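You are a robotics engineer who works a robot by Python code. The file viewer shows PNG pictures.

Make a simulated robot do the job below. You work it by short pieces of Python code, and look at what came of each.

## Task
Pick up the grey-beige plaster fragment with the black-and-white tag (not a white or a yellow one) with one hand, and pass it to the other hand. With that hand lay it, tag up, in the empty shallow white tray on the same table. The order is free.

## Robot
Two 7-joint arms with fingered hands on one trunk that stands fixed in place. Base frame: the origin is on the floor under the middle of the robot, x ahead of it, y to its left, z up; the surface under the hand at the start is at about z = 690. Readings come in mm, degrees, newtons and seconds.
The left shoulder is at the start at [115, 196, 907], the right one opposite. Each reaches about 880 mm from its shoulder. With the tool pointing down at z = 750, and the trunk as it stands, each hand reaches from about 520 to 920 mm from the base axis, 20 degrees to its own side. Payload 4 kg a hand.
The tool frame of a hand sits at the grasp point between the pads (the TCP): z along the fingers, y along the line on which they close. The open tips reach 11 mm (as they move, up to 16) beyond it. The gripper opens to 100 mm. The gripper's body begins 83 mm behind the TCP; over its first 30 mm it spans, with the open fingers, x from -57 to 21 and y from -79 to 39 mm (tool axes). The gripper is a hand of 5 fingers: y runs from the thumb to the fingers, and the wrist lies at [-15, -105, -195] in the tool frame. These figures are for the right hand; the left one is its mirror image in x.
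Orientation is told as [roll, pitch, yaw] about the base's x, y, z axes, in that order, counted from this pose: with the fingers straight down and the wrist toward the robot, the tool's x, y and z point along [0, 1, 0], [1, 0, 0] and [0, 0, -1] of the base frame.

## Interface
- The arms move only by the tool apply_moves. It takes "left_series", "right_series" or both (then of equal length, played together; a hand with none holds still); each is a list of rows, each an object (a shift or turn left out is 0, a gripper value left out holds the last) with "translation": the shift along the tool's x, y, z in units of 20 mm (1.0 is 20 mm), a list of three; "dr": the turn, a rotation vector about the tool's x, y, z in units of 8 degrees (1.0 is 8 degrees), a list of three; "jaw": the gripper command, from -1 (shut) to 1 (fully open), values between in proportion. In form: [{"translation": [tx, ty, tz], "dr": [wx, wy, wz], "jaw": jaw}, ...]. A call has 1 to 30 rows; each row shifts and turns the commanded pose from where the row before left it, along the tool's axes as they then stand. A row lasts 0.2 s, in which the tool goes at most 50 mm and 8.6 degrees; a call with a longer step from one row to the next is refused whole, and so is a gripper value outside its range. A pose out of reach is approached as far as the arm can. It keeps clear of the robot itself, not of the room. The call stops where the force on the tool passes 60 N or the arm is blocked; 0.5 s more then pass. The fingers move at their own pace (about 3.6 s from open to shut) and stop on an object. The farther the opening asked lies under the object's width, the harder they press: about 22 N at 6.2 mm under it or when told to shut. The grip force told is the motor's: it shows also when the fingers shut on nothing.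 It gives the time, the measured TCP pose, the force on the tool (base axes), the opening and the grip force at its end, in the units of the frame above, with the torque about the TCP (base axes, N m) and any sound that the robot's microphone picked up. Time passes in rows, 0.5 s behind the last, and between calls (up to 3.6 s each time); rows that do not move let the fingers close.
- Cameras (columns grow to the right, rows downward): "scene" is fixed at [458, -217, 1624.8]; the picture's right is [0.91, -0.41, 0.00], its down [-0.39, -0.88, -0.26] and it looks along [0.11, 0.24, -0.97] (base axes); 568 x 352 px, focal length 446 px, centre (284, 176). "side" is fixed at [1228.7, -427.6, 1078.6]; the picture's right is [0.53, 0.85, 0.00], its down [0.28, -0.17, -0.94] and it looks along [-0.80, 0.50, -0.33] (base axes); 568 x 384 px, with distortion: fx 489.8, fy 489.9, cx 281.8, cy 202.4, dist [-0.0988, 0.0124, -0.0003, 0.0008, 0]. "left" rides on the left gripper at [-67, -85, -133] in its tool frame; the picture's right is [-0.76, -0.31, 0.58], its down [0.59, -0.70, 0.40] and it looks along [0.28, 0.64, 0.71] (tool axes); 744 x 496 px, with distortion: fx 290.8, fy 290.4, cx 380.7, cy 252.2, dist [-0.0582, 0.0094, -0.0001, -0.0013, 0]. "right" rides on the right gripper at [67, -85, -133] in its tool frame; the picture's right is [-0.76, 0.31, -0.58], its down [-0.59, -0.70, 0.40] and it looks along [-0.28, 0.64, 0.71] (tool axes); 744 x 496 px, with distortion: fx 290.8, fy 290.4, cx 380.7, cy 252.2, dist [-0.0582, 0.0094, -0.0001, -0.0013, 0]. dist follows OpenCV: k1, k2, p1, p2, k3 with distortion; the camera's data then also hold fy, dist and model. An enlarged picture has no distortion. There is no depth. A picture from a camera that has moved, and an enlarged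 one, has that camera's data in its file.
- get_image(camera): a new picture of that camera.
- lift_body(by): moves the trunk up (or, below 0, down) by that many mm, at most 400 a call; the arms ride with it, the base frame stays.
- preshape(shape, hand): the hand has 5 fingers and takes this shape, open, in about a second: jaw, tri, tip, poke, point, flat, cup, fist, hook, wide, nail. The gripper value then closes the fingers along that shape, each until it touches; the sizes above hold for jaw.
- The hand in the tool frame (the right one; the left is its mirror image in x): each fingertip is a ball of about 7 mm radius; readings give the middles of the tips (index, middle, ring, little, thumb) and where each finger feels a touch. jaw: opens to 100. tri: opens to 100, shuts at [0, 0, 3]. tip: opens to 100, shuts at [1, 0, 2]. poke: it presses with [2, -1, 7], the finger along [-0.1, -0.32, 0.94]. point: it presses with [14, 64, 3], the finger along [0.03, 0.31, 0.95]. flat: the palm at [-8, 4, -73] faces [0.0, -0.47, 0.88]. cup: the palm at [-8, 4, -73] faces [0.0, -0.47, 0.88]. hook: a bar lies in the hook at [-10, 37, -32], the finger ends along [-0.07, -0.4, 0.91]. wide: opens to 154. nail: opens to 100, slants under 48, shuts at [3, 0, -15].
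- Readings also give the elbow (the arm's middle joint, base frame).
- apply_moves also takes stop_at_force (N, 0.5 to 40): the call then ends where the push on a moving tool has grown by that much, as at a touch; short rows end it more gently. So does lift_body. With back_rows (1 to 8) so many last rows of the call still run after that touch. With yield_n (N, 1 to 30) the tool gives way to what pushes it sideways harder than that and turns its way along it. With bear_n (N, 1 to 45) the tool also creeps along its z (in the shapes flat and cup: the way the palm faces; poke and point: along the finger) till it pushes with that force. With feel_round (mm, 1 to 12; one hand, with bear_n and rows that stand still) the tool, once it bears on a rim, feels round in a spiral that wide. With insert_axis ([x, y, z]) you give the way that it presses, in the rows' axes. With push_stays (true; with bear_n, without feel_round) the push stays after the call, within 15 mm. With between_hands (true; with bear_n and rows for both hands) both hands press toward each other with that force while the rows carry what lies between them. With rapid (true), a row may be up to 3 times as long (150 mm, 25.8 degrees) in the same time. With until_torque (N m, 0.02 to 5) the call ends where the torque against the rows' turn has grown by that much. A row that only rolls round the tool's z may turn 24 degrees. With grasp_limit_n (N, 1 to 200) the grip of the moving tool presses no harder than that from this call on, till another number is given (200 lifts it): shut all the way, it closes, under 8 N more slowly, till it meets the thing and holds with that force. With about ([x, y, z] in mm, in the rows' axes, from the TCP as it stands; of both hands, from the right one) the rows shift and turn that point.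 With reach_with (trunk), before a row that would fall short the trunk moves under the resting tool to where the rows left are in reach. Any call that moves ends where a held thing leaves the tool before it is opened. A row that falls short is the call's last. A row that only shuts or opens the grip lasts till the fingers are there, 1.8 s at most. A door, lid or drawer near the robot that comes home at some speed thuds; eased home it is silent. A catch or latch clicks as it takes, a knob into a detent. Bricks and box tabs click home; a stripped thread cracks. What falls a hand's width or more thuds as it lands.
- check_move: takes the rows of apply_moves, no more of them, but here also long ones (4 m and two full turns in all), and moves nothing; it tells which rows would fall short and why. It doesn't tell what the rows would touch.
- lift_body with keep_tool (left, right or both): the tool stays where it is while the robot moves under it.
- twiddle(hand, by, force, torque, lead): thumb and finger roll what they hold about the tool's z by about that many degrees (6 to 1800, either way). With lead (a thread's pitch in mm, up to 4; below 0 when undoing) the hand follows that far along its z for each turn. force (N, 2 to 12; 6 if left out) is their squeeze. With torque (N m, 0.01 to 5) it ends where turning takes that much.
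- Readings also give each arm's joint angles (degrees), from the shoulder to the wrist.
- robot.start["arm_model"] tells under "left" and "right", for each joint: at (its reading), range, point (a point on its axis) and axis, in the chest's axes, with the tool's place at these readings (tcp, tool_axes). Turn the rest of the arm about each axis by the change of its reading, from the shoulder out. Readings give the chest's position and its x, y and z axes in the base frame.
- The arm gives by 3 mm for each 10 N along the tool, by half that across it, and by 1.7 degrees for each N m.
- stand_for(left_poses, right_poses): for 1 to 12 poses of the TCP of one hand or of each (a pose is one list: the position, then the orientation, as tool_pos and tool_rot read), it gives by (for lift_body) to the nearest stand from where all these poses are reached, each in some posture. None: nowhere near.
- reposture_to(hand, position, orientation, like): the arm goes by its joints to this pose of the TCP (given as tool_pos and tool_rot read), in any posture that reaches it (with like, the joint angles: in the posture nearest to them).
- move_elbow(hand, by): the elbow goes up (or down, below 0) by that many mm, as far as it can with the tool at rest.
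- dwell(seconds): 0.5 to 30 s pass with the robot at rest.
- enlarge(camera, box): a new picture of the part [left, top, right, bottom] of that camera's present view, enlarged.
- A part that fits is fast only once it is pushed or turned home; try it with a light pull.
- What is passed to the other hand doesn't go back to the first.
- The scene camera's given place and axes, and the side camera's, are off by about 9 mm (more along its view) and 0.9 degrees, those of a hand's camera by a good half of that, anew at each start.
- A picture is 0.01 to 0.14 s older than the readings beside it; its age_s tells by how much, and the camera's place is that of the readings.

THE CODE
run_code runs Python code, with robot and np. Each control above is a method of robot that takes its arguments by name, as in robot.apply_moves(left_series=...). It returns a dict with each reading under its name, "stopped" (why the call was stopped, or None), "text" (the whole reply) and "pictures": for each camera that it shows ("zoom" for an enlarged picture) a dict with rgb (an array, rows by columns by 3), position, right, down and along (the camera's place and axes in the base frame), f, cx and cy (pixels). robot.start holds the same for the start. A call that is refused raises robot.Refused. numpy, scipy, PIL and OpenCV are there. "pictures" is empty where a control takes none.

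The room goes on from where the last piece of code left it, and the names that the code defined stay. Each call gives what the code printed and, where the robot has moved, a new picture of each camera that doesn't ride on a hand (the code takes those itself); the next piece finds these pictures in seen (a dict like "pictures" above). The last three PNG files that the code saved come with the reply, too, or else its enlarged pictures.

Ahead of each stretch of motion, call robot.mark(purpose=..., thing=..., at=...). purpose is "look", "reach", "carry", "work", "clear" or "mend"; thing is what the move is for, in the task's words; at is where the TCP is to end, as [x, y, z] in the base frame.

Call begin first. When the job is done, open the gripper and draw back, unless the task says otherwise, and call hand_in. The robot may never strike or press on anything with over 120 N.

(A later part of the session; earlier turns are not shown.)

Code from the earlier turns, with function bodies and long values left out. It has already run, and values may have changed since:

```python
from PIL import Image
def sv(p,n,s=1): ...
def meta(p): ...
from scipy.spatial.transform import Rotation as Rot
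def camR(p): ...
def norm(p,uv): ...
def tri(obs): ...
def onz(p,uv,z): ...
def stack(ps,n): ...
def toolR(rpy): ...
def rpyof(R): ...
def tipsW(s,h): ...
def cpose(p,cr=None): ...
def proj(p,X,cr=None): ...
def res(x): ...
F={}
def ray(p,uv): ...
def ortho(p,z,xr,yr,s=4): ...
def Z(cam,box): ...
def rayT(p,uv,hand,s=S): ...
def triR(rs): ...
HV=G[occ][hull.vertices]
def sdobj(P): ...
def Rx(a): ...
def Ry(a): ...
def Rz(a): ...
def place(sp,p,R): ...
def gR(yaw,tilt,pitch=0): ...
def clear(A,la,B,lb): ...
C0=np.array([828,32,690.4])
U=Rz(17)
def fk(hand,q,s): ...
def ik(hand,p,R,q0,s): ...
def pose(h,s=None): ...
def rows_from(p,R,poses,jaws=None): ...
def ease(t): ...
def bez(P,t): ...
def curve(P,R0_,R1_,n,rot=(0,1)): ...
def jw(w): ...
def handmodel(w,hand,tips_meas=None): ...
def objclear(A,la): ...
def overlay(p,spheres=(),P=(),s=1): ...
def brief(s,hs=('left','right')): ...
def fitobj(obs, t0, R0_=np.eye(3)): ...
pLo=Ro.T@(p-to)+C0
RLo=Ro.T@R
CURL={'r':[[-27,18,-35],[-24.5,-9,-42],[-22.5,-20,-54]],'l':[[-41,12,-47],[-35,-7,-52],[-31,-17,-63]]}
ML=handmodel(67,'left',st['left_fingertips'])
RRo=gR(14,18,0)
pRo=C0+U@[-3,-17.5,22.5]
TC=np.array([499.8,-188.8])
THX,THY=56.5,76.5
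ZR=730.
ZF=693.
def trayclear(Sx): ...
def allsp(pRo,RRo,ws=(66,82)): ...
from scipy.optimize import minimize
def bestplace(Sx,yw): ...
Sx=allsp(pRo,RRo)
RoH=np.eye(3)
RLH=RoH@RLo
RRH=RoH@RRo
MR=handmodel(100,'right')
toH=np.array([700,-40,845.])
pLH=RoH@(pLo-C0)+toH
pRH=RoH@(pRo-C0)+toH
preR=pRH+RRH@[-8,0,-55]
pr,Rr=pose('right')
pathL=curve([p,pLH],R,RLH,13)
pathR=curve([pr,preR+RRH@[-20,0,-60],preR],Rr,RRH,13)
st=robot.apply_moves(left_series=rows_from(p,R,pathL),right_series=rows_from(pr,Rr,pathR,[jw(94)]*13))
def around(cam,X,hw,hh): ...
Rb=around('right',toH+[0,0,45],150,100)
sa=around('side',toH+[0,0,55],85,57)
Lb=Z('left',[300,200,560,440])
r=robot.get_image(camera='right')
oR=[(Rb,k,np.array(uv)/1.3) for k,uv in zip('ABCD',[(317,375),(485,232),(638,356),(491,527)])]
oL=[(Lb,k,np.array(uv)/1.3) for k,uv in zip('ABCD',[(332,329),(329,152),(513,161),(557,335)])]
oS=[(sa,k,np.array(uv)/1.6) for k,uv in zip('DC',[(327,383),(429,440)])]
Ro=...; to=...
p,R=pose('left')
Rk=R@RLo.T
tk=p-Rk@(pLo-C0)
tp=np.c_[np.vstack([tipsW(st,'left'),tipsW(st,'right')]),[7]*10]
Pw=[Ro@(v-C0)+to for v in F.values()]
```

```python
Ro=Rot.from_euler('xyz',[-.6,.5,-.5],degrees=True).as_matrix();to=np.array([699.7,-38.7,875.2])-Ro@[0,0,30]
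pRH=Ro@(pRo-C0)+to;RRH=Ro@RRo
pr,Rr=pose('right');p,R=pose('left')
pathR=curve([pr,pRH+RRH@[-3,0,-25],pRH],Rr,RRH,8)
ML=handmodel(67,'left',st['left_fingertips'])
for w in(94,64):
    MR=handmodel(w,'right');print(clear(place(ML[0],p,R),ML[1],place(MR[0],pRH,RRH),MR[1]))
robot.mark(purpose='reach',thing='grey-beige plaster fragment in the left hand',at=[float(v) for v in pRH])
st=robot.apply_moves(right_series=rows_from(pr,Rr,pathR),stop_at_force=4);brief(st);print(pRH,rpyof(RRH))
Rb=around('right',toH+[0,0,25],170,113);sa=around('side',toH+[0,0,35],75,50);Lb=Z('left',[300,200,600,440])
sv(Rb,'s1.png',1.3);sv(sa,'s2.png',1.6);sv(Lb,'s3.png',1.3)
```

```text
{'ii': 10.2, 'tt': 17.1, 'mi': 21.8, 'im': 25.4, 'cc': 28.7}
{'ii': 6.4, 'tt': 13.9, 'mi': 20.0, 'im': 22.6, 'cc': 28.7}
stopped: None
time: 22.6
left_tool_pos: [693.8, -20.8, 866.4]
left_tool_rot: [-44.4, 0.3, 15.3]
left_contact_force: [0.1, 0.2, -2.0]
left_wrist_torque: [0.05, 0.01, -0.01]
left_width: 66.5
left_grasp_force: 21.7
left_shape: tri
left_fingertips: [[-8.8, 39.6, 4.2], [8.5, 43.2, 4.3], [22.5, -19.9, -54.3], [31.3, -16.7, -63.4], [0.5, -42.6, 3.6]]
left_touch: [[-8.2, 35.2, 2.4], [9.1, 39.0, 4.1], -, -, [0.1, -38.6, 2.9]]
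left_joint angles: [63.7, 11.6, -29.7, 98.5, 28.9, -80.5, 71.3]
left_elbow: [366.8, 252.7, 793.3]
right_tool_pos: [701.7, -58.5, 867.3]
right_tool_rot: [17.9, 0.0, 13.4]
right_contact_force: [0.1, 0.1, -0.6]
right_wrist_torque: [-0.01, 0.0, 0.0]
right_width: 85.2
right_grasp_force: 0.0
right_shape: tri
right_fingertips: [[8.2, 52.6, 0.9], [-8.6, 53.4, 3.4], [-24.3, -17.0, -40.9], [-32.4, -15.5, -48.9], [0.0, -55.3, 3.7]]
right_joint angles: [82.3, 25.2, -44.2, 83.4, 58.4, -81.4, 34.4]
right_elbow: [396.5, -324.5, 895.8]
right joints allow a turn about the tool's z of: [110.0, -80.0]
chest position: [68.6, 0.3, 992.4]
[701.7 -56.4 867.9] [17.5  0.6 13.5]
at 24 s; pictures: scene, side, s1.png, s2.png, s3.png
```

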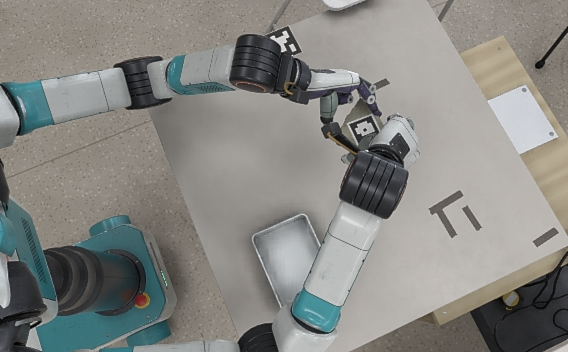

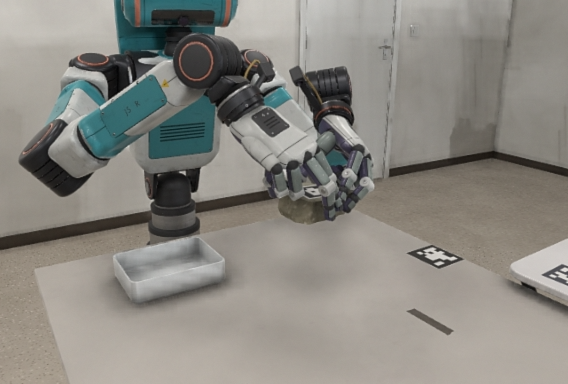

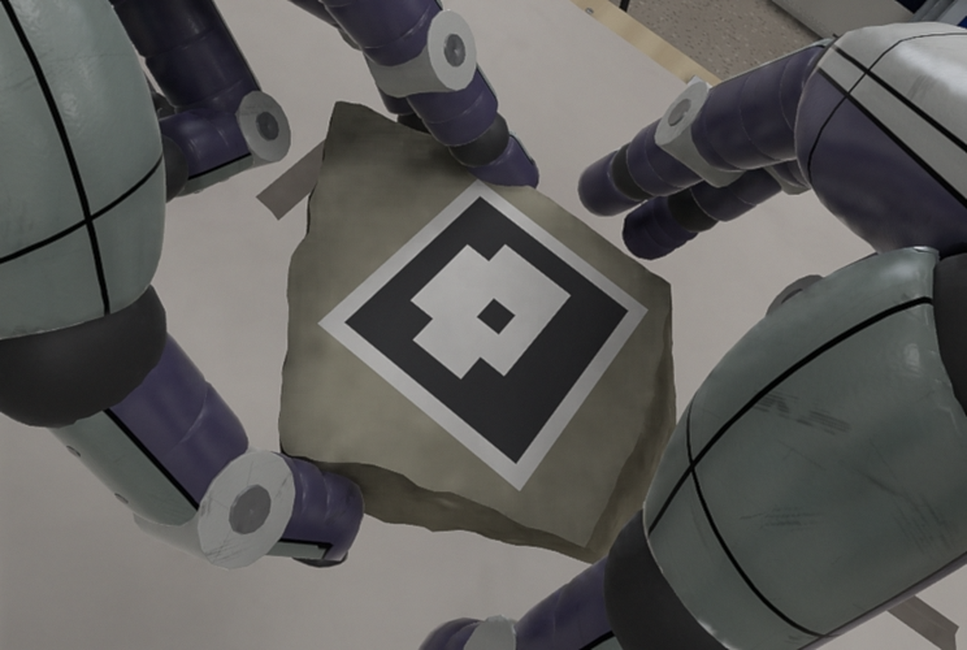

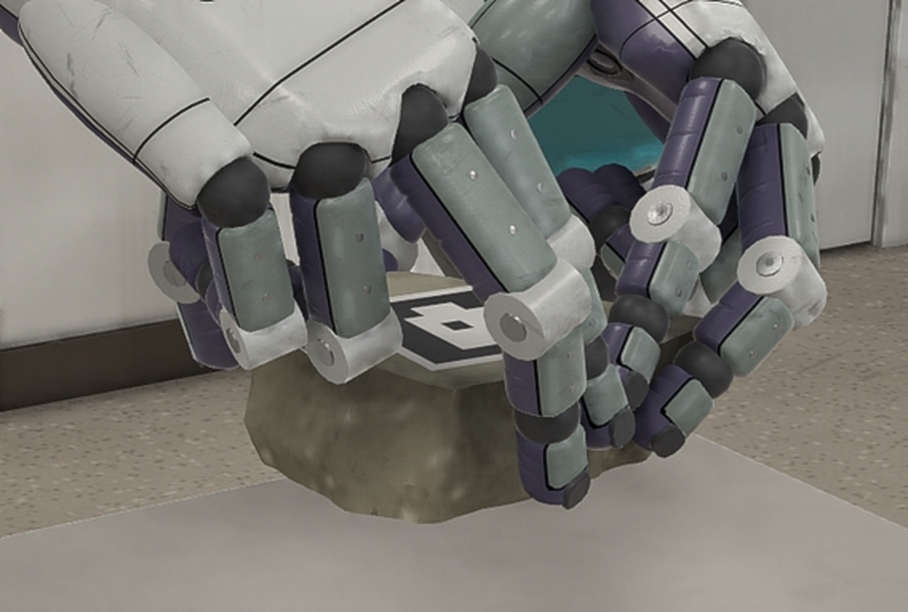

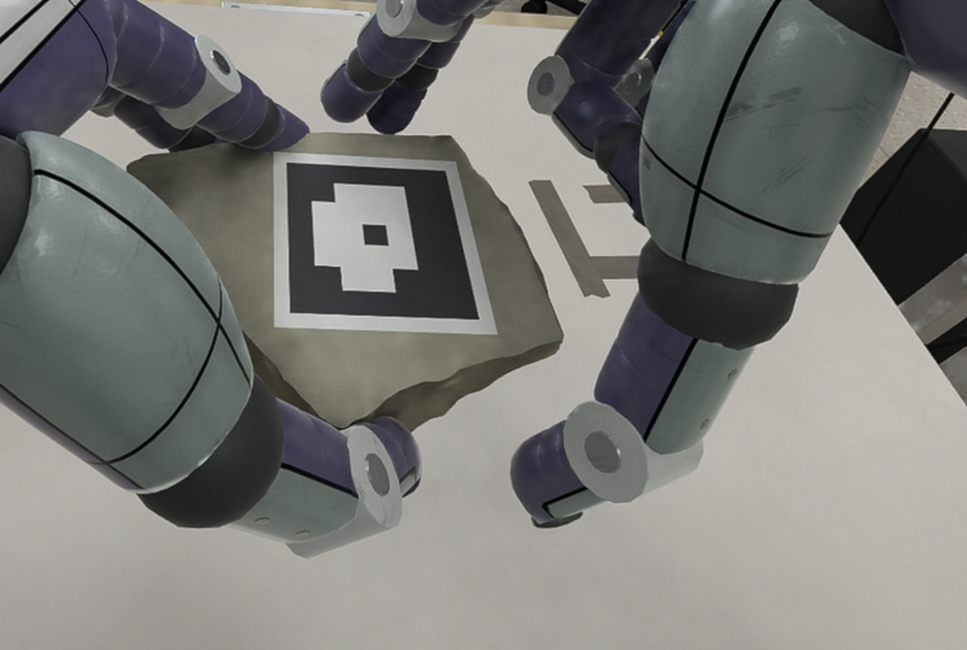

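```python
oR=[(Rb,k,np.array(uv)/1.3) for k,uv in zip('ABCD',[(318,324),(477,179),(649,309),(520,491)])]
oL=[(Lb,k,np.array(uv)/1.3) for k,uv in zip('ABCD',[(274,327),(273,152),(456,161),(497,334)])]
fR=fitobj(oR,toH);fL=fitobj(oL,toH)
for f_ in(fR,fL):print(f_[0]+f_[1]@[0,0,30],Rot.from_matrix(f_[1]).as_euler('xyz',degrees=True),f_[2])
def rayO(p,uv,f_):
    o,d=ray(p,np.array(uv)/1.3);return f_[1].T@(o-f_[0])+C0,f_[1].T@d
for k,(u1,u2) in {'i':((605,188),(343,102)),'m':((648,235),(388,115)),'t':((458,660),(548,480)),'Lt':((322,512),(388,455)),'rP':((800,305),(565,90))}.items():
    X,r_=triR([rayO(Rb,u1,fR),rayO(Lb,u2,fL)]);print(k,X,r_,sdobj(X)-7)
Tt=(tipsW(st,'right')-to)@Ro+C0;print(Tt,sdobj(Tt)-7)
Tt=(tipsW(st,'left')-to)@Ro+C0;print(Tt,sdobj(Tt)-7)
```

```text
[699.6 -40.  875.4] [-1.1  0.3 -0.9] [-0.2  0.1  0.2 -0.  -0.1  0.   0.1 -0.1]
[700.3 -38.2 876.2] [-1.1  0.8 -0.9] [-0.1  0.1  0.1 -0.1 -0.1  0.   0.1 -0.1]
i [882.6  32.4 711. ] [0.3, 0.3] [7.9]
m [886.2  16.9 703.1] [0.6, 0.6] [8.5]
t [777.5  -0.2 707.8] [0.4, 0.4] [9.]
Lt [780.5  32.7 712.2] [0.3, 0.3] [-5.9]
rP [855.6 -14.4 743.7] [0.5, 0.5] [18.3]
[[879.3  32.8 714.6]
 [883.8  18.3 707. ]
 [822.  -26.8 743.3]
 [825.9 -36.3 748.3]
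 [776.3   0.2 708.2]] [ 6.4  7.  17.5 28.3  9.8]
[[862.6  51.8 715.1]
 [862.8  64.7 703. ]
 [788.1  96.3 735.1]
 [787.7 109.4 735.5]
 [781.6  36.3 708.5]] [-7.  -5.  32.  42.8 -7.1]
at 24 s; pictures: none, as the robot has not moved
```

```python
pr,Rr=pose('right');dW=U@[0,1.5,0]
robot.mark(purpose='reach',thing='grey-beige plaster fragment in the left hand',at=[float(v) for v in pr+dW])
st=robot.apply_moves(right_series=[{'translation':[float(v) for v in Rr.T@dW/20],'jaw':-1}]+[{'jaw':-1}]*4);brief(st)
Rb=around('right',toH+[0,0,25],170,113);sa=around('side',toH+[0,0,35],75,50);Lb=Z('left',[300,200,600,440])
sv(Rb,'s1.png',1.3);sv(sa,'s2.png',1.6);sv(Lb,'s3.png',1.3)
```

```text
stopped: None
time: 25.3
left_tool_pos: [692.4, -21.1, 866.6]
left_tool_rot: [-44.4, 0.3, 15.3]
left_contact_force: [-2.2, 0.2, -2.1]
left_mean force: [-2.37, -0.07, -2.22]
left_wrist_torque: [0.07, 0.01, -0.06]
left_width: 66.2
left_grasp_force: 22.4
left_shape: tri
left_fingertips: [[-9.3, 38.8, 3.8], [10.1, 42.9, 4.2], [22.5, -19.9, -54.3], [31.3, -16.7, -63.4], [-0.1, -42.8, 4.3]]
left_touch: [[-7.7, 35.6, 1.5], [9.9, 38.9, 4.6], -, -, [0.1, -38.2, 2.7]]
left_joint angles: [63.5, 11.7, -29.6, 98.9, 28.9, -80.7, 71.3]
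left_elbow: [366.4, 250.1, 794.1]
right_tool_pos: [702.0, -56.3, 868.3]
right_tool_rot: [17.9, 0.0, 13.4]
right_contact_force: [2.6, 0.0, 0.0]
right_mean force: [2.58, -0.02, 0.17]
right_wrist_torque: [0.01, 0.02, 0.0]
right_width: 62.0
right_grasp_force: 21.8
right_shape: tri
right_fingertips: [[8.3, 38.1, 2.7], [-7.9, 37.7, 3.6], [-24.0, -17.2, -42.0], [-33.2, -16.4, -50.6], [-0.2, -38.7, 2.6]]
right_touch: [[9.5, 34.6, 4.8], [-8.4, 33.3, 5.5], -, -, [1.3, -34.2, 2.0]]
right_joint angles: [82.4, 24.8, -44.3, 83.3, 58.3, -81.5, 34.5]
right_elbow: [393.7, -322.0, 893.5]
right joints allow a turn about the tool's z of: [110.0, -80.0]
chest position: [68.7, 0.1, 992.4]
at 25 s; pictures: scene, side, s1.png, s2.png, s3.png
```

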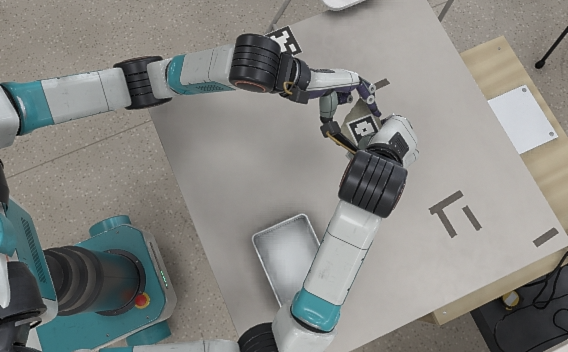

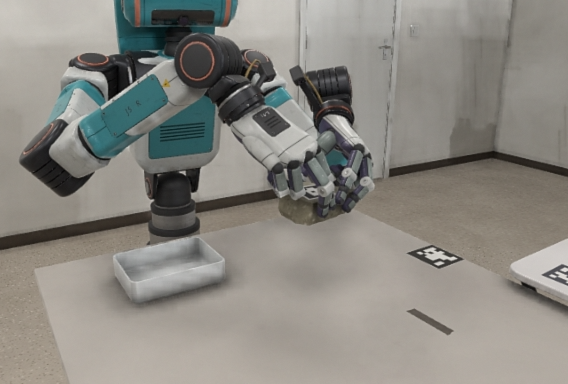

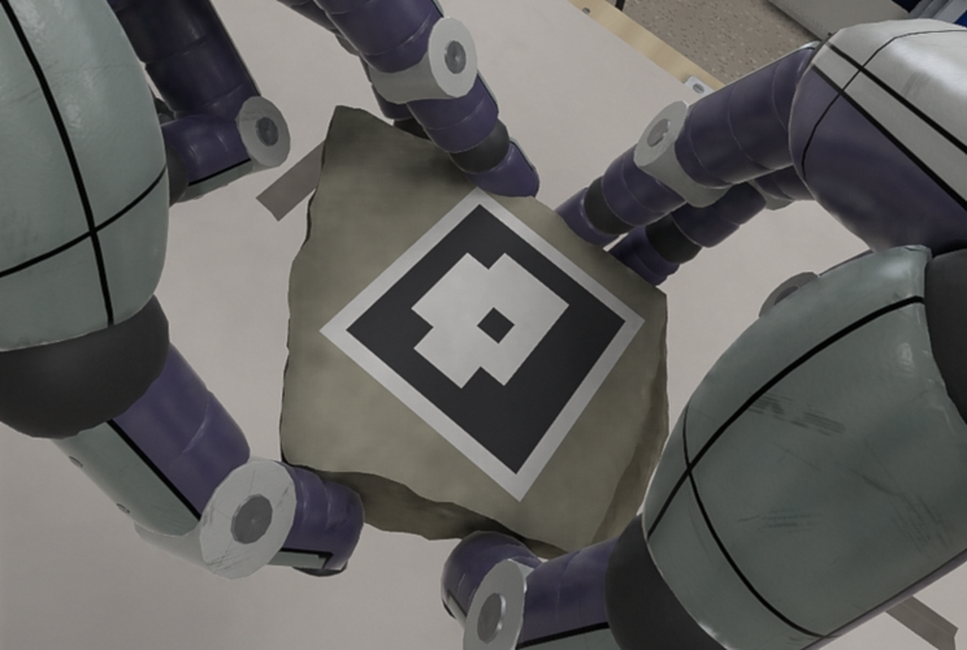

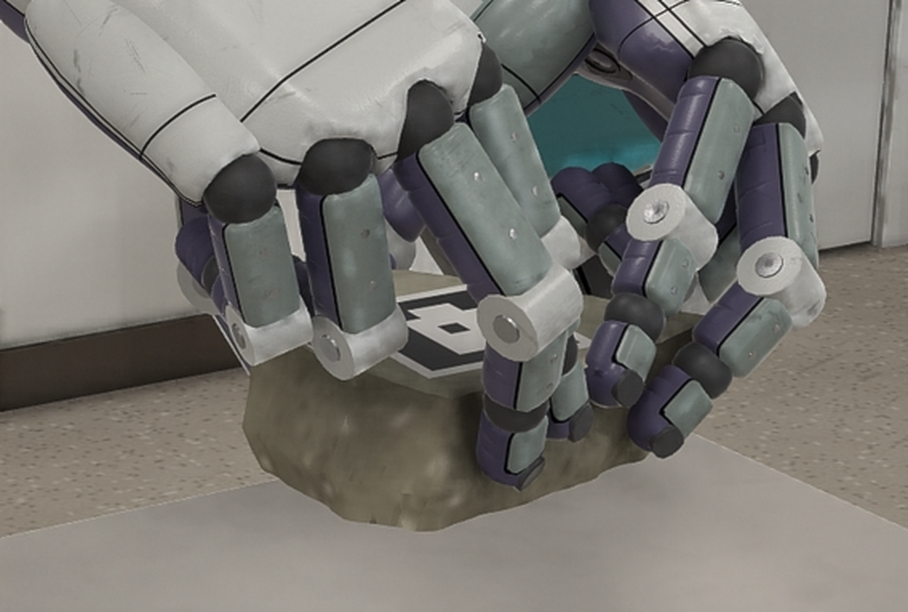

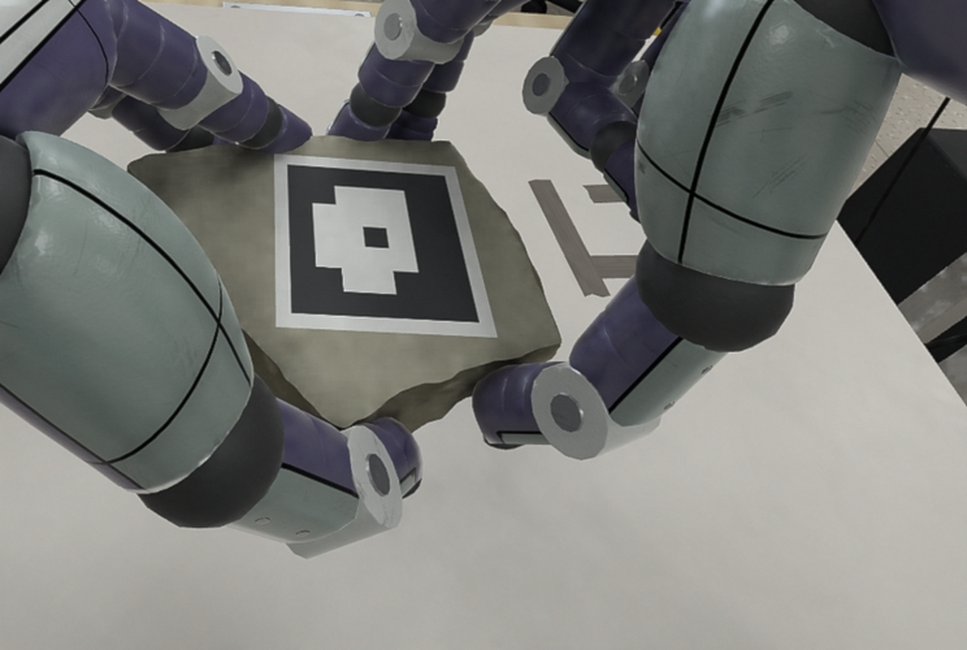

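```python
p,R=pose('left')
robot.mark(purpose='clear',thing='grey-beige plaster fragment, now in the right hand',at=[float(v) for v in p])
st=robot.apply_moves(left_series=[{'jaw':1}]);brief(st)
Rb=around('right',toH+[0,0,25],170,113);sa=around('side',toH+[0,0,35],75,50);Lb=Z('left',[300,200,600,440])
sv(Rb,'s1.png',1.3);sv(sa,'s2.png',1.6);sv(Lb,'s3.png',1.3)
```

```text
stopped: None
time: 26.9
left_tool_pos: [693.4, -20.0, 867.4]
left_tool_rot: [-44.5, 0.3, 15.4]
left_contact_force: [0.7, 0.5, 0.3]
left_mean force: [-0.93, -0.09, -0.7]
left_wrist_torque: [-0.02, 0.0, 0.04]
left_width: 99.9
left_grasp_force: 0.1
left_shape: tri
left_fingertips: [[-8.9, 54.7, -0.3], [7.9, 57.0, 3.9], [22.8, -16.6, -42.9], [32.1, -15.7, -52.0], [0.4, -57.8, 2.7]]
left_joint angles: [63.6, 11.7, -29.6, 98.7, 28.9, -80.5, 71.3]
left_elbow: [366.4, 250.1, 794.1]
right_tool_pos: [701.9, -56.1, 868.0]
right_tool_rot: [17.7, 0.3, 13.4]
right_contact_force: [-0.5, -0.2, 0.3]
right_mean force: [0.92, 0.02, 0.25]
right_wrist_torque: [-0.03, -0.02, 0.01]
right_width: 58.1
right_grasp_force: 22.2
right_shape: tri
right_fingertips: [[7.8, 36.7, 4.4], [-8.9, 37.0, 4.0], [-22.9, -18.9, -55.7], [-32.2, -17.1, -62.8], [-0.2, -38.7, 2.6]]
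right_touch: [[7.8, 33.6, 5.4], [-8.7, 32.7, 5.1], -, -, [1.4, -34.2, 3.5]]
right_joint angles: [82.5, 24.7, -44.4, 83.2, 58.2, -81.6, 34.5]
right_elbow: [393.9, -320.9, 895.5]
left joints allow a turn about the tool's z of: [150.0, -130.0]
chest position: [68.7, 0.2, 992.4]
at 27 s; pictures: scene, side, s1.png, s2.png, s3.png
```

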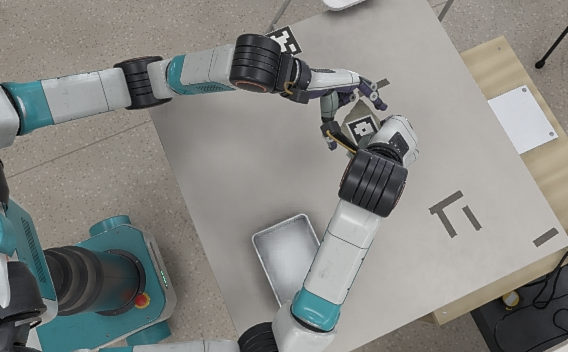

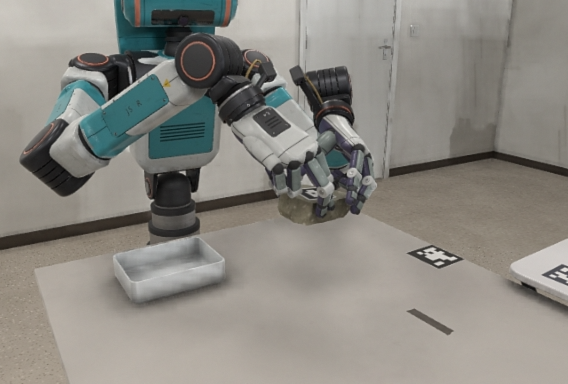

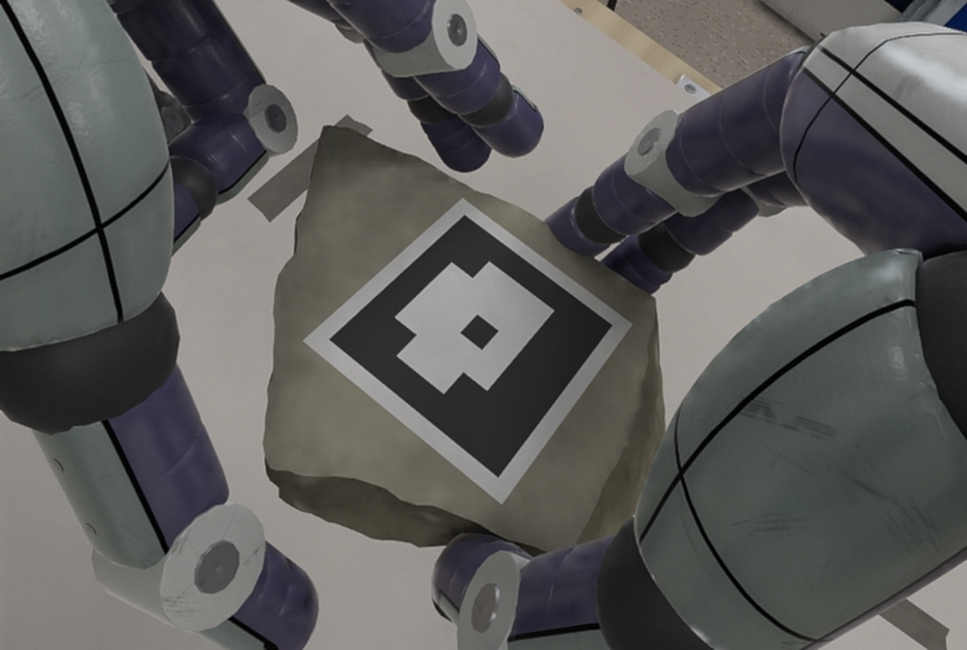

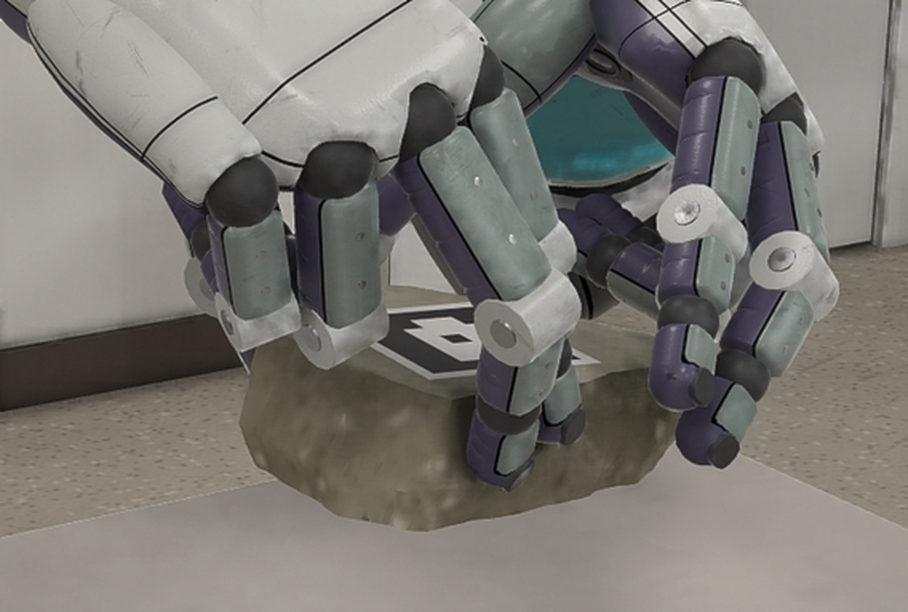

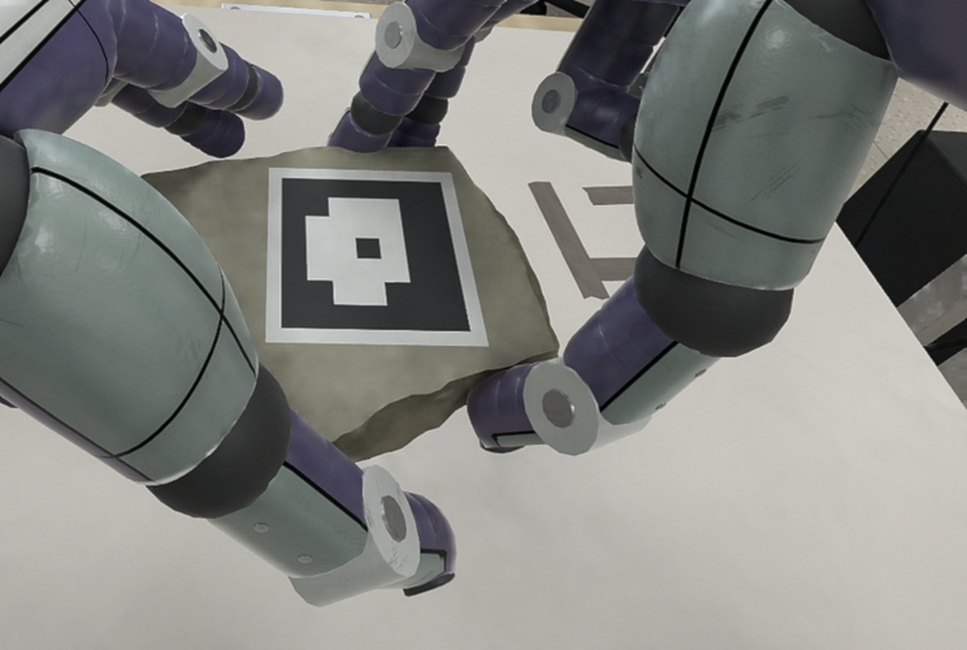

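```python
oR=[(Rb,k,np.array(uv)/1.3) for k,uv in zip('ABCD',[(303,341),(462,198),(632,323),(502,505)])]
oL=[(Lb,k,np.array(uv)/1.3) for k,uv in zip('ABCD',[(265,342),(269,167),(451,173),(488,347)])]
fR=fitobj(oR,toH);fL=fitobj(oL,toH)
for f_ in(fR,fL):print(f_[0]+f_[1]@[0,0,30],Rot.from_matrix(f_[1]).as_euler('xyz',degrees=True),f_[2])
Ro=Rot.from_matrix([fR[1],fL[1]]).mean().as_matrix();to=(fR[0]+fL[0])/2
pr,Rr=pose('right');p,R=pose('left')
pRo=Ro.T@(pr-to)+C0;RRo=Ro.T@Rr;print(U.T@(pRo-C0),rpyof(RRo))
dR_bias=Rr.T@(to-fR[0])
def allsp(pRo,RRo):
    global CURL
    CURL={'r':[[-27,18,-35],[-24.5,-9,-42],[-22.5,-20,-54]],'l':[[-41,12,-47],[-35,-7,-52],[-31,-17,-63]]}
    a_=handmodel(60,'right',st['right_fingertips'])[0]
    CURL={'r':[[-27,24,-33.5],[-24.5,-2,-34],[-23,-16.5,-42]],'l':[[-42,16,-45],[-37,-3,-44],[-33,-16,-50]]}
    b_=handmodel(80,'right')[0]
    return np.vstack([place(a_,pRo,RRo),place(b_,pRo,RRo),np.c_[HV,np.zeros(len(HV))]])
Sx=allsp(pRo,RRo)
for yw in range(35,91,5): print(yw,*bestplace(Sx,yw))
print('lowest finger above fragment base',(Sx[:,2]-Sx[:,3])[Sx[:,3]>0].min()-690.4)
Rfix=Z('right',[130,130,520,390]);sv(Rfix,'s1.png',1.3)
```

```text
[697.  -39.6 871.4] [-3.7  0.5 -1.5] [-0.1  0.1  0.  -0.1  0.   0.2  0.  -0.2]
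[697.  -36.  873.5] [-3.4  1.  -1.7] [-0.1  0.1  0.1 -0.1 -0.   0.   0.  -0.1]
[ -0.  -18.7  24.5] [20.9 -1.3 14.9]
35 [ 488.9 -183. ] 1.0330852073868186
40 [ 488.9 -183.3] 2.60031901751786
45 [ 487.6 -186.7] 3.2779804295335566
50 [ 486.7 -180.2] 3.6375100339502406
55 [ 487.  -178.4] 3.4345443924783705
60 [ 488.3 -181. ] 2.983532550633589
65 [ 505.  -189.4] 1.18681307792985
70 [ 505.4 -189.6] 0.8162416109461788
75 [ 495.8 -182.8] 1.2947295619326837
80 [ 498.1 -192.5] 1.2823122248169128
85 [ 500.3 -188.7] 1.5217075866648102
90 [ 502.4 -188.1] 2.0515152201334104
lowest finger above fragment base 9.567996189590417
at 27 s; pictures: s1.png
```

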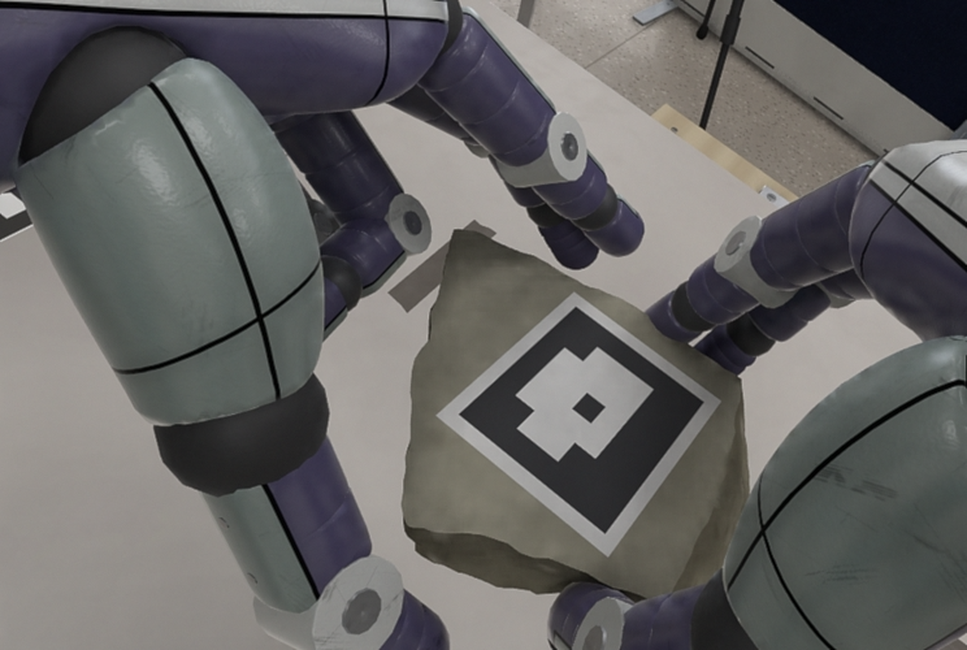

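```python
X,r_=tri([(sa,np.array((345,337))/1.6),(Lb,np.array((577,102))/1.3)]);print('ringPIP',Rr.T@(X-pr),r_)
X,r_=tri([(Rb,np.array((486,603))/1.3),(Lb,np.array((558,407))/1.3)]);print('thumbIP disc',Rr.T@(X-pr),r_)
X,r_=tri([(Rb,np.array((650,143))/1.3),(Lb,np.array((394,35))/1.3)]);print('idxPIP disc',Rr.T@(X-pr),r_)
CURL={'r':[[-27,18,-35],[-24.5,-9,-42],[-22.5,-20,-54]],'l':[[-41,12,-47],[-35,-7,-52],[-31,-17,-63]]}
MR=handmodel(60,'right',st['right_fingertips']);B=place(MR[0],pr,Rr)
overlay(sa,B[np.isin(MR[1],list('imrlt'))][::2],[Ro@(v-C0)+to for v in HV[::3]],1.8).save('s1.png')
n1=len(MR[0]);CURL={'r':[[-27,24,-33.5],[-24.5,-2,-34],[-23,-16.5,-42]],'l':[[-42,16,-45],[-37,-3,-44],[-33,-16,-50]]}
lab=np.r_[MR[1],np.char.upper(handmodel(80,'right')[1]),['o']*len(HV)]
def report(yw,xy,roll=0,dz=0):
    Q=Sx.copy();Q[:,:3]=(Sx[:,:3]-C0)@(Rz(yw)@Rx(roll)).T+[xy[0],xy[1],ZF+dz];d_=trayclear(Q)
    print(yw,xy,{k:round(float(d_[lab==k].min()),1) for k in 'oimtrlIMTRL'})
for yw in (45,50,55,60):
    for xy in ([490,-186],[494,-186],[497,-186]): report(yw,xy)
```

```text
ringPIP [-33.1  20.9 -35. ] [0.6, 0.6]
thumbIP disc [  2.8 -49.  -11.5] [0.8, 0.8]
idxPIP disc [ 11.2  42.2 -29.2] [1.2, 1.2]
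45 [490, -186] {'o': 5.7, 'i': 27.5, 'm': 6.2, 't': 22.7, 'r': 4.4, 'l': 7.6, 'I': 24.6, 'M': 3.5, 'T': 16.1, 'R': 1.9, 'L': 5.6}
45 [494, -186] {'o': 9.7, 'i': 23.6, 'm': 3.0, 't': 22.7, 'r': 2.4, 'l': 8.1, 'I': 20.8, 'M': -0.0, 'T': 16.1, 'R': 0.4, 'L': 6.3}
45 [497, -186] {'o': 7.7, 'i': 20.8, 'm': 0.1, 't': 22.7, 'r': 1.6, 'l': 9.0, 'I': 17.8, 'M': -2.3, 'T': 16.1, 'R': 0.2, 'L': 6.9}
50 [490, -186] {'o': 7.0, 'i': 29.5, 'm': 8.0, 't': 22.7, 'r': 3.8, 'l': 7.7, 'I': 27.0, 'M': 5.9, 'T': 15.8, 'R': 1.7, 'L': 6.0}
50 [494, -186] {'o': 11.0, 'i': 25.6, 'm': 4.6, 't': 22.7, 'r': 2.1, 'l': 8.6, 'I': 23.2, 'M': 2.2, 'T': 15.8, 'R': 0.4, 'L': 6.7}
50 [497, -186] {'o': 8.1, 'i': 22.7, 'm': 2.1, 't': 22.7, 'r': 1.5, 'l': 9.8, 'I': 20.3, 'M': -0.4, 'T': 15.8, 'R': 0.2, 'L': 7.3}
55 [490, -186] {'o': 6.4, 'i': 31.5, 'm': 10.2, 't': 23.0, 'r': 3.6, 'l': 8.0, 'I': 27.2, 'M': 8.7, 'T': 15.9, 'R': 1.7, 'L': 6.3}
55 [494, -186] {'o': 10.4, 'i': 27.8, 'm': 6.7, 't': 23.0, 'r': 1.9, 'l': 9.2, 'I': 25.8, 'M': 5.0, 'T': 15.9, 'R': 0.4, 'L': 7.2}
55 [497, -186] {'o': 8.8, 'i': 24.9, 'm': 4.2, 't': 23.0, 'r': 1.5, 'l': 10.6, 'I': 22.9, 'M': 2.2, 'T': 15.9, 'R': 0.2, 'L': 7.8}
60 [490, -186] {'o': 4.7, 'i': 32.9, 'm': 12.9, 't': 23.7, 'r': 3.6, 'l': 8.2, 'I': 25.1, 'M': 11.6, 'T': 16.4, 'R': 2.0, 'L': 6.5}
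60 [494, -186] {'o': 8.7, 'i': 30.0, 'm': 9.2, 't': 23.7, 'r': 1.9, 'l': 9.6, 'I': 25.1, 'M': 8.1, 'T': 16.4, 'R': 0.5, 'L': 7.4}
60 [497, -186] {'o': 9.2, 'i': 27.2, 'm': 6.5, 't': 23.7, 'r': 1.5, 'l': 11.1, 'I': 25.1, 'M': 5.3, 'T': 16.4, 'R': 0.2, 'L': 8.2}
at 27 s; pictures: s1.png
```

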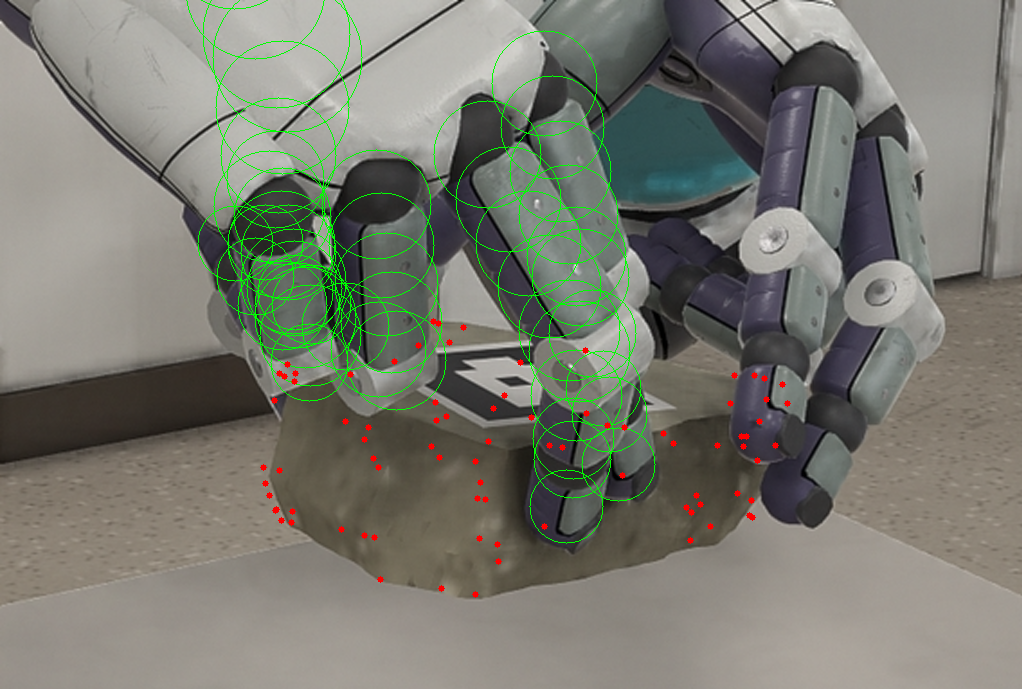

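```python
RoP=Rz(55)@Rx(-3.5)
zlow=((HV-C0)@RoP.T)[:,2].min();toP=np.array([492,-186,ZF-zlow]);report(55,toP[:2],-3.5,-zlow)
pRP=RoP@(pRo-C0)+toP;RRP=RoP@RRo;hov=pRP+[0,0,52]
print(pRP,rpyof(RRP))
pr,Rr=pose('right');p,R=pose('left')
endL=np.array([655,105,950.])
pathL=curve([p,p+R@[0,0,-75],endL],R,R,9);pathR=curve([pr,pr*.25+hov*.75+[0,0,60],hov+[0,0,35],hov],Rr,RRP,16,rot=(0,.95))
pathR=[(pr,Rr)]*3+pathR;pathL=pathL+[pathL[-1]]*(len(pathR)-len(pathL))
ML=handmodel(100,'left',st['left_fingertips'])
for (a1,b1),(a2,b2) in list(zip(pathL,pathR))[:9]:
    A=place(ML[0],a1,b1);Rk=b2@RRo.T;tk=a2-Rk@(pRo-C0);Ao=A.copy();Ao[:,:3]=(A[:,:3]-tk)@Rk+C0
    print(clear(A,ML[1],place(MR[0],a2,b2),MR[1]),objclear(Ao,ML[1]))
rowsL=rows_from(p,R,pathL);rowsR=rows_from(pr,Rr,pathR)
print(max(np.linalg.norm(r['translation'])*20 for r in rowsR),max(np.linalg.norm(r['dr'])*8 for r in rowsR))
print(robot.check_move(left_series=rowsL+[{}],right_series=rows_from(pr,Rr,pathR+[(pRP,RRP)]))['text'])
print(ik('left',endL,R,np.array(st['left_joint angles']),st),ik('right',pRP,RRP,np.array(st['right_joint angles']),st))
```

```text
55 [ 492. -186.] {'o': 7.4, 'i': 32.7, 'm': 12.2, 't': 25.0, 'r': 8.7, 'l': 14.4, 'I': 26.3, 'M': 10.2, 'T': 18.2, 'R': 6.8, 'L': 12.5}
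[ 508.5 -190.9  721.2] [17.5 -0.4 70. ]
{'ii': 20.4, 'tt': 25.5, 'mi': 27.5, 'cc': 32.7, 'im': 34.7} {'i': 13.3, 'm': 9.7, 'r': 8.3, 'l': 27.3, 't': 5.8}
{'ii': 30.9, 'tt': 34.1, 'mi': 36.6, 'cc': 42.7, 'im': 45.8} {'i': 18.8, 'm': 13.1, 'r': 20.4, 'l': 39.0, 't': 10.4}
{'ii': 47.3, 'tt': 49.1, 'mi': 53.1, 'cc': 59.0, 'im': 62.9} {'i': 28.2, 'm': 21.3, 'r': 38.3, 'l': 57.0, 't': 25.0}
{'ii': 71.0, 'tt': 72.1, 'mi': 77.4, 'cc': 84.1, 'ip': 84.2} {'i': 44.9, 'm': 38.7, 'r': 60.5, 'l': 79.2, 't': 47.2}
{'ii': 102.7, 'tt': 103.3, 'mi': 109.1, 'ip': 109.8, 'im': 116.5} {'i': 72.4, 'm': 68.4, 'r': 89.2, 'l': 105.2, 't': 69.6}
{'ti': 135.4, 'tt': 139.1, 'ii': 139.3, 'tp': 140.4, 'ip': 143.0} {'i': 107.7, 'm': 108.6, 'r': 124.1, 'l': 138.6, 't': 88.6}
{'ti': 157.8, 'tp': 161.2, 'tt': 173.5, 'ii': 176.9, 'tm': 177.5} {'i': 150.1, 'm': 152.9, 'r': 157.8, 'l': 172.5, 't': 107.0}
{'ti': 180.0, 'tp': 182.0, 'tm': 196.0, 'tt': 206.1, 'ii': 211.2} {'i': 192.2, 'm': 195.4, 'r': 193.5, 'l': 207.1, 't': 134.8}
{'ti': 196.7, 'tp': 197.5, 'tm': 209.0, 'tt': 231.8, 'tr': 237.2} {'i': 227.8, 'm': 229.1, 'r': 219.9, 'l': 231.2, 't': 158.6}
30.742120926096007 5.576884610988592
every row is in reach
left fingertips at the last pose, as now bent (base frame): [[709.0, 112.0, 955.0], [708.0, 123.0, 940.0], [626.0, 144.0, 964.0], [623.0, 157.0, 964.0], [599.0, 86.0, 947.0]]
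right fingertips at the last pose, as now bent (base frame): [[512.0, -153.0, 720.0], [527.0, -159.0, 715.0], [537.0, -222.0, 767.0], [548.0, -224.0, 772.0], [494.0, -227.0, 718.0]]
(array([ 66.7,  24.1, -16.6, 108. ,  44.7, -92.5,  67.1]), np.float64(0.0027348614559625788), array([360. , 328.5, 823.5])) (array([ 50.7,  46.1, -28.4,  98.7,  93.6, -89.6, -30.1]), np.float64(0.010121867539703643), array([ 260.2, -433.5,  807.9]))
at 27 s; pictures: scene, side
```

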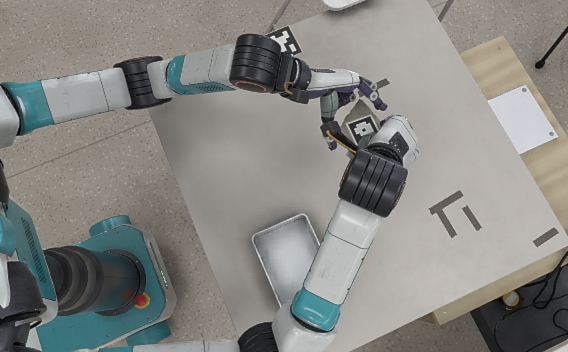

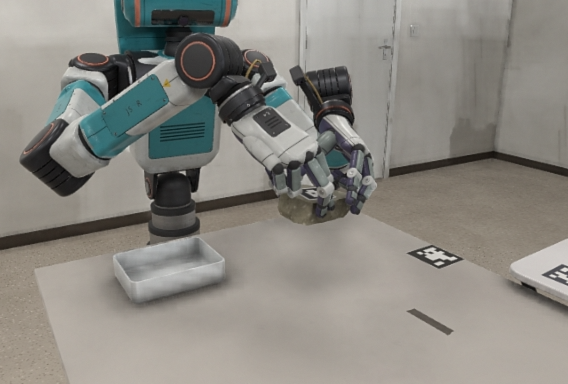

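```python
robot.mark(purpose='carry',thing='grey-beige plaster fragment, to the shallow white tray',at=[float(v) for v in pRP])
st=robot.apply_moves(left_series=rowsL,right_series=rowsR);brief(st);print(hov)
pr,Rr=pose('right')
Rfix=Z('right',[130,130,520,390]);sv(Rfix,'s1.png',1.3)
Ra=robot.get_image(camera='right')['pictures']['right'];Ra['cam']='right'
rim=[[TC[0]+sx*THX,TC[1]+t*THY,ZR] for sx in(-1,1) for t in np.linspace(-.85,.85,7)]+[[TC[0]+t*THX,TC[1]+sy*THY,ZR] for sy in(-1,1) for t in np.linspace(-.8,.8,5)]
overlay(Ra,(),rim,1.5).save('s2.png')
sa=around('side',[500,-189,755],80,54);overlay(sa,np.c_[tipsW(st,'right'),[7]*5],rim,1.6).save('s3.png')
```

```text
stopped: None
time: 31.3
left_tool_pos: [654.2, 104.2, 948.8]
left_tool_rot: [-44.5, 0.3, 15.4]
left_contact_force: [0.8, 0.0, -1.2]
left_wrist_torque: [0.0, 0.01, 0.03]
left_width: 99.9
left_grasp_force: 0.1
left_shape: tri
left_fingertips: [[-7.8, 54.5, -0.2], [7.9, 57.0, 3.9], [23.9, -16.7, -40.5], [33.0, -15.5, -48.5], [-1.2, -58.9, 2.5]]
left_joint angles: [66.5, 24.4, -16.9, 108.1, 44.8, -92.2, 67.4]
left_elbow: [358.7, 329.8, 823.3]
right_tool_pos: [506.9, -189.9, 773.2]
right_tool_rot: [17.4, -0.7, 70.1]
right_contact_force: [-0.5, 0.3, 0.2]
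right_wrist_torque: [-0.04, -0.04, 0.01]
right_width: 58.4
right_grasp_force: 22.4
right_shape: tri
right_fingertips: [[7.8, 36.7, 4.4], [-8.9, 37.0, 4.0], [-22.9, -18.9, -55.7], [-32.2, -17.1, -62.8], [-0.5, -39.8, 2.8]]
right_touch: [[7.3, 33.6, 5.7], [-8.7, 33.3, 5.1], -, -, [-0.3, -33.6, 3.3]]
right_joint angles: [57.6, 48.9, -31.0, 100.8, 98.7, -90.6, -25.4]
right_elbow: [272.4, -444.3, 838.2]
left joints allow a turn about the tool's z of: [210.0, -140.0]
right joints allow a turn about the tool's z of: [210.0, -140.0]
chest position: [67.7, -0.2, 993.4]
[ 508.5 -190.9  773.2]
at 31 s; pictures: scene, side, s1.png, s2.png, s3.png
```

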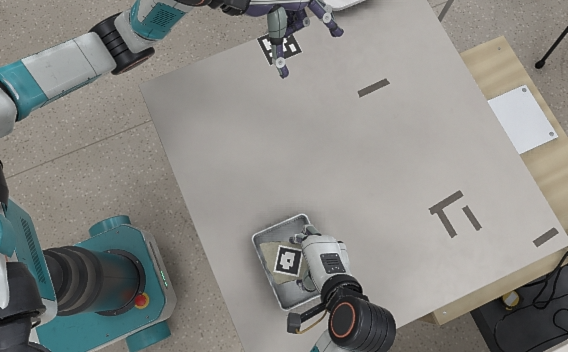

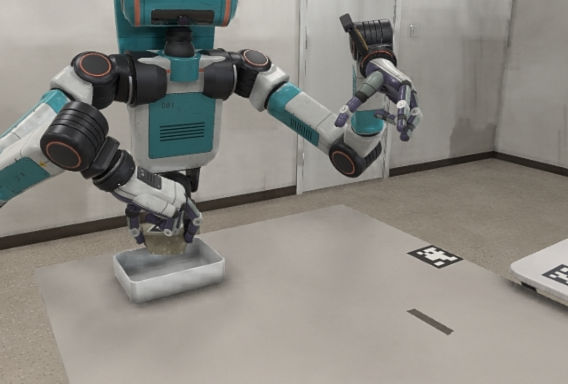

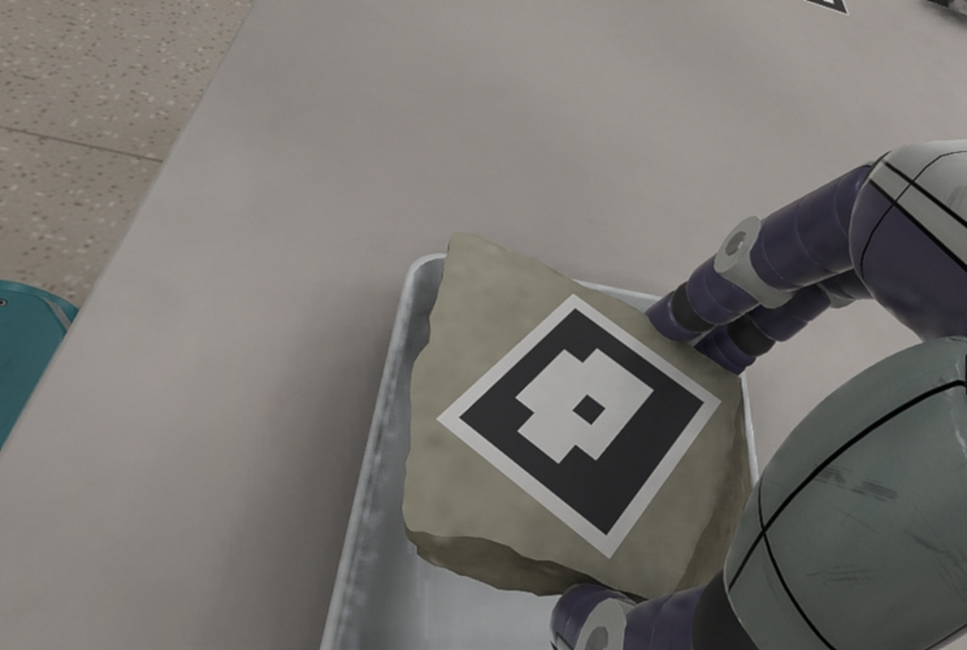

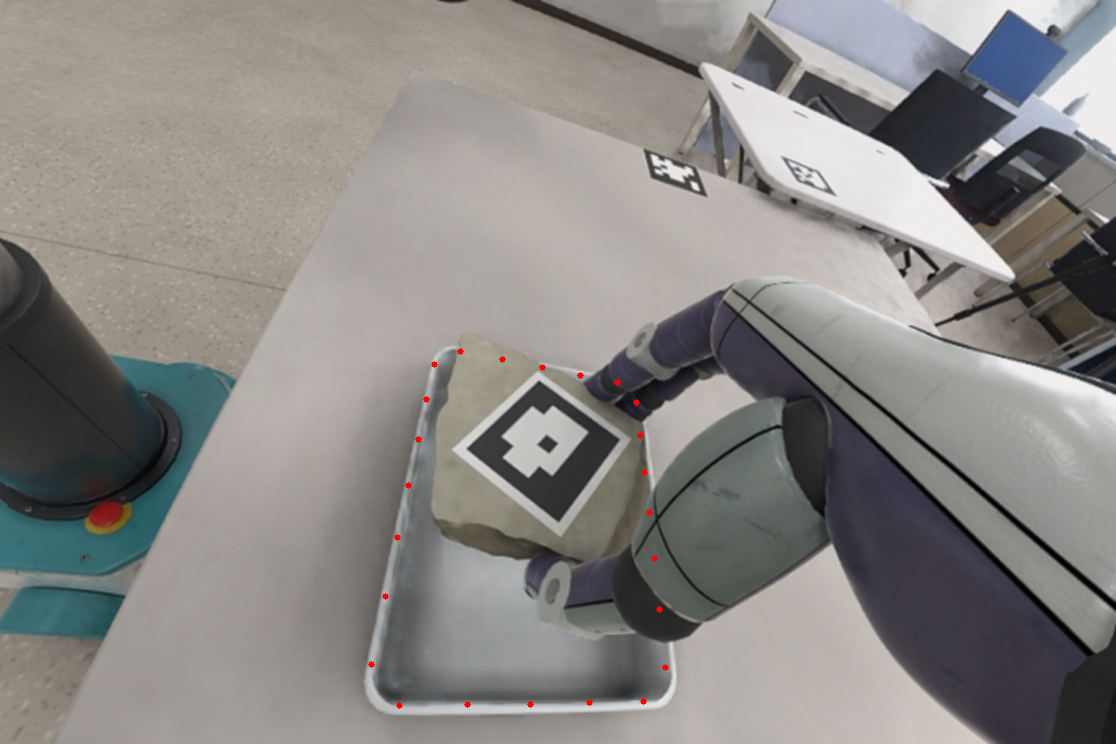

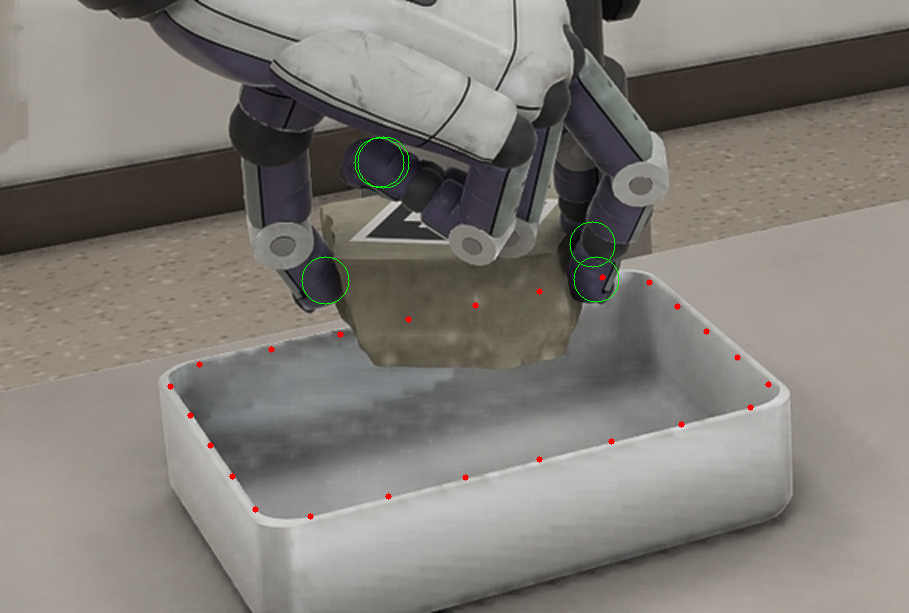

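```python
sc=Z('scene',[235,200,355,320])
Rk=Rr@RRo.T;tk=pr-Rk@(pRo-C0);Pw=[Rk@(v-C0)+tk for v in F.values()];print(tk,np.array(Pw))
overlay(sc,np.c_[tipsW(st,'right'),[7]*5],rim+Pw,2.5).save('s1.png')
Image.fromarray(ortho(sc,776,(420,600),(-290,-90),4)).save('s2.png')
```

```text
[ 490.5 -184.9  747.6] [[ 455.6 -191.5  775.7]
 [ 484.8 -151.3  776.3]
 [ 522.8 -178.6  779.2]
 [ 493.8 -218.8  778.9]
 [ 452.4 -135.5  773. ]
 [ 452.7 -215.7  776.7]
 [ 505.6 -227.7  779.1]
 [ 530.  -170.4  778.1]]
at 31 s; pictures: s1.png, s2.png
```

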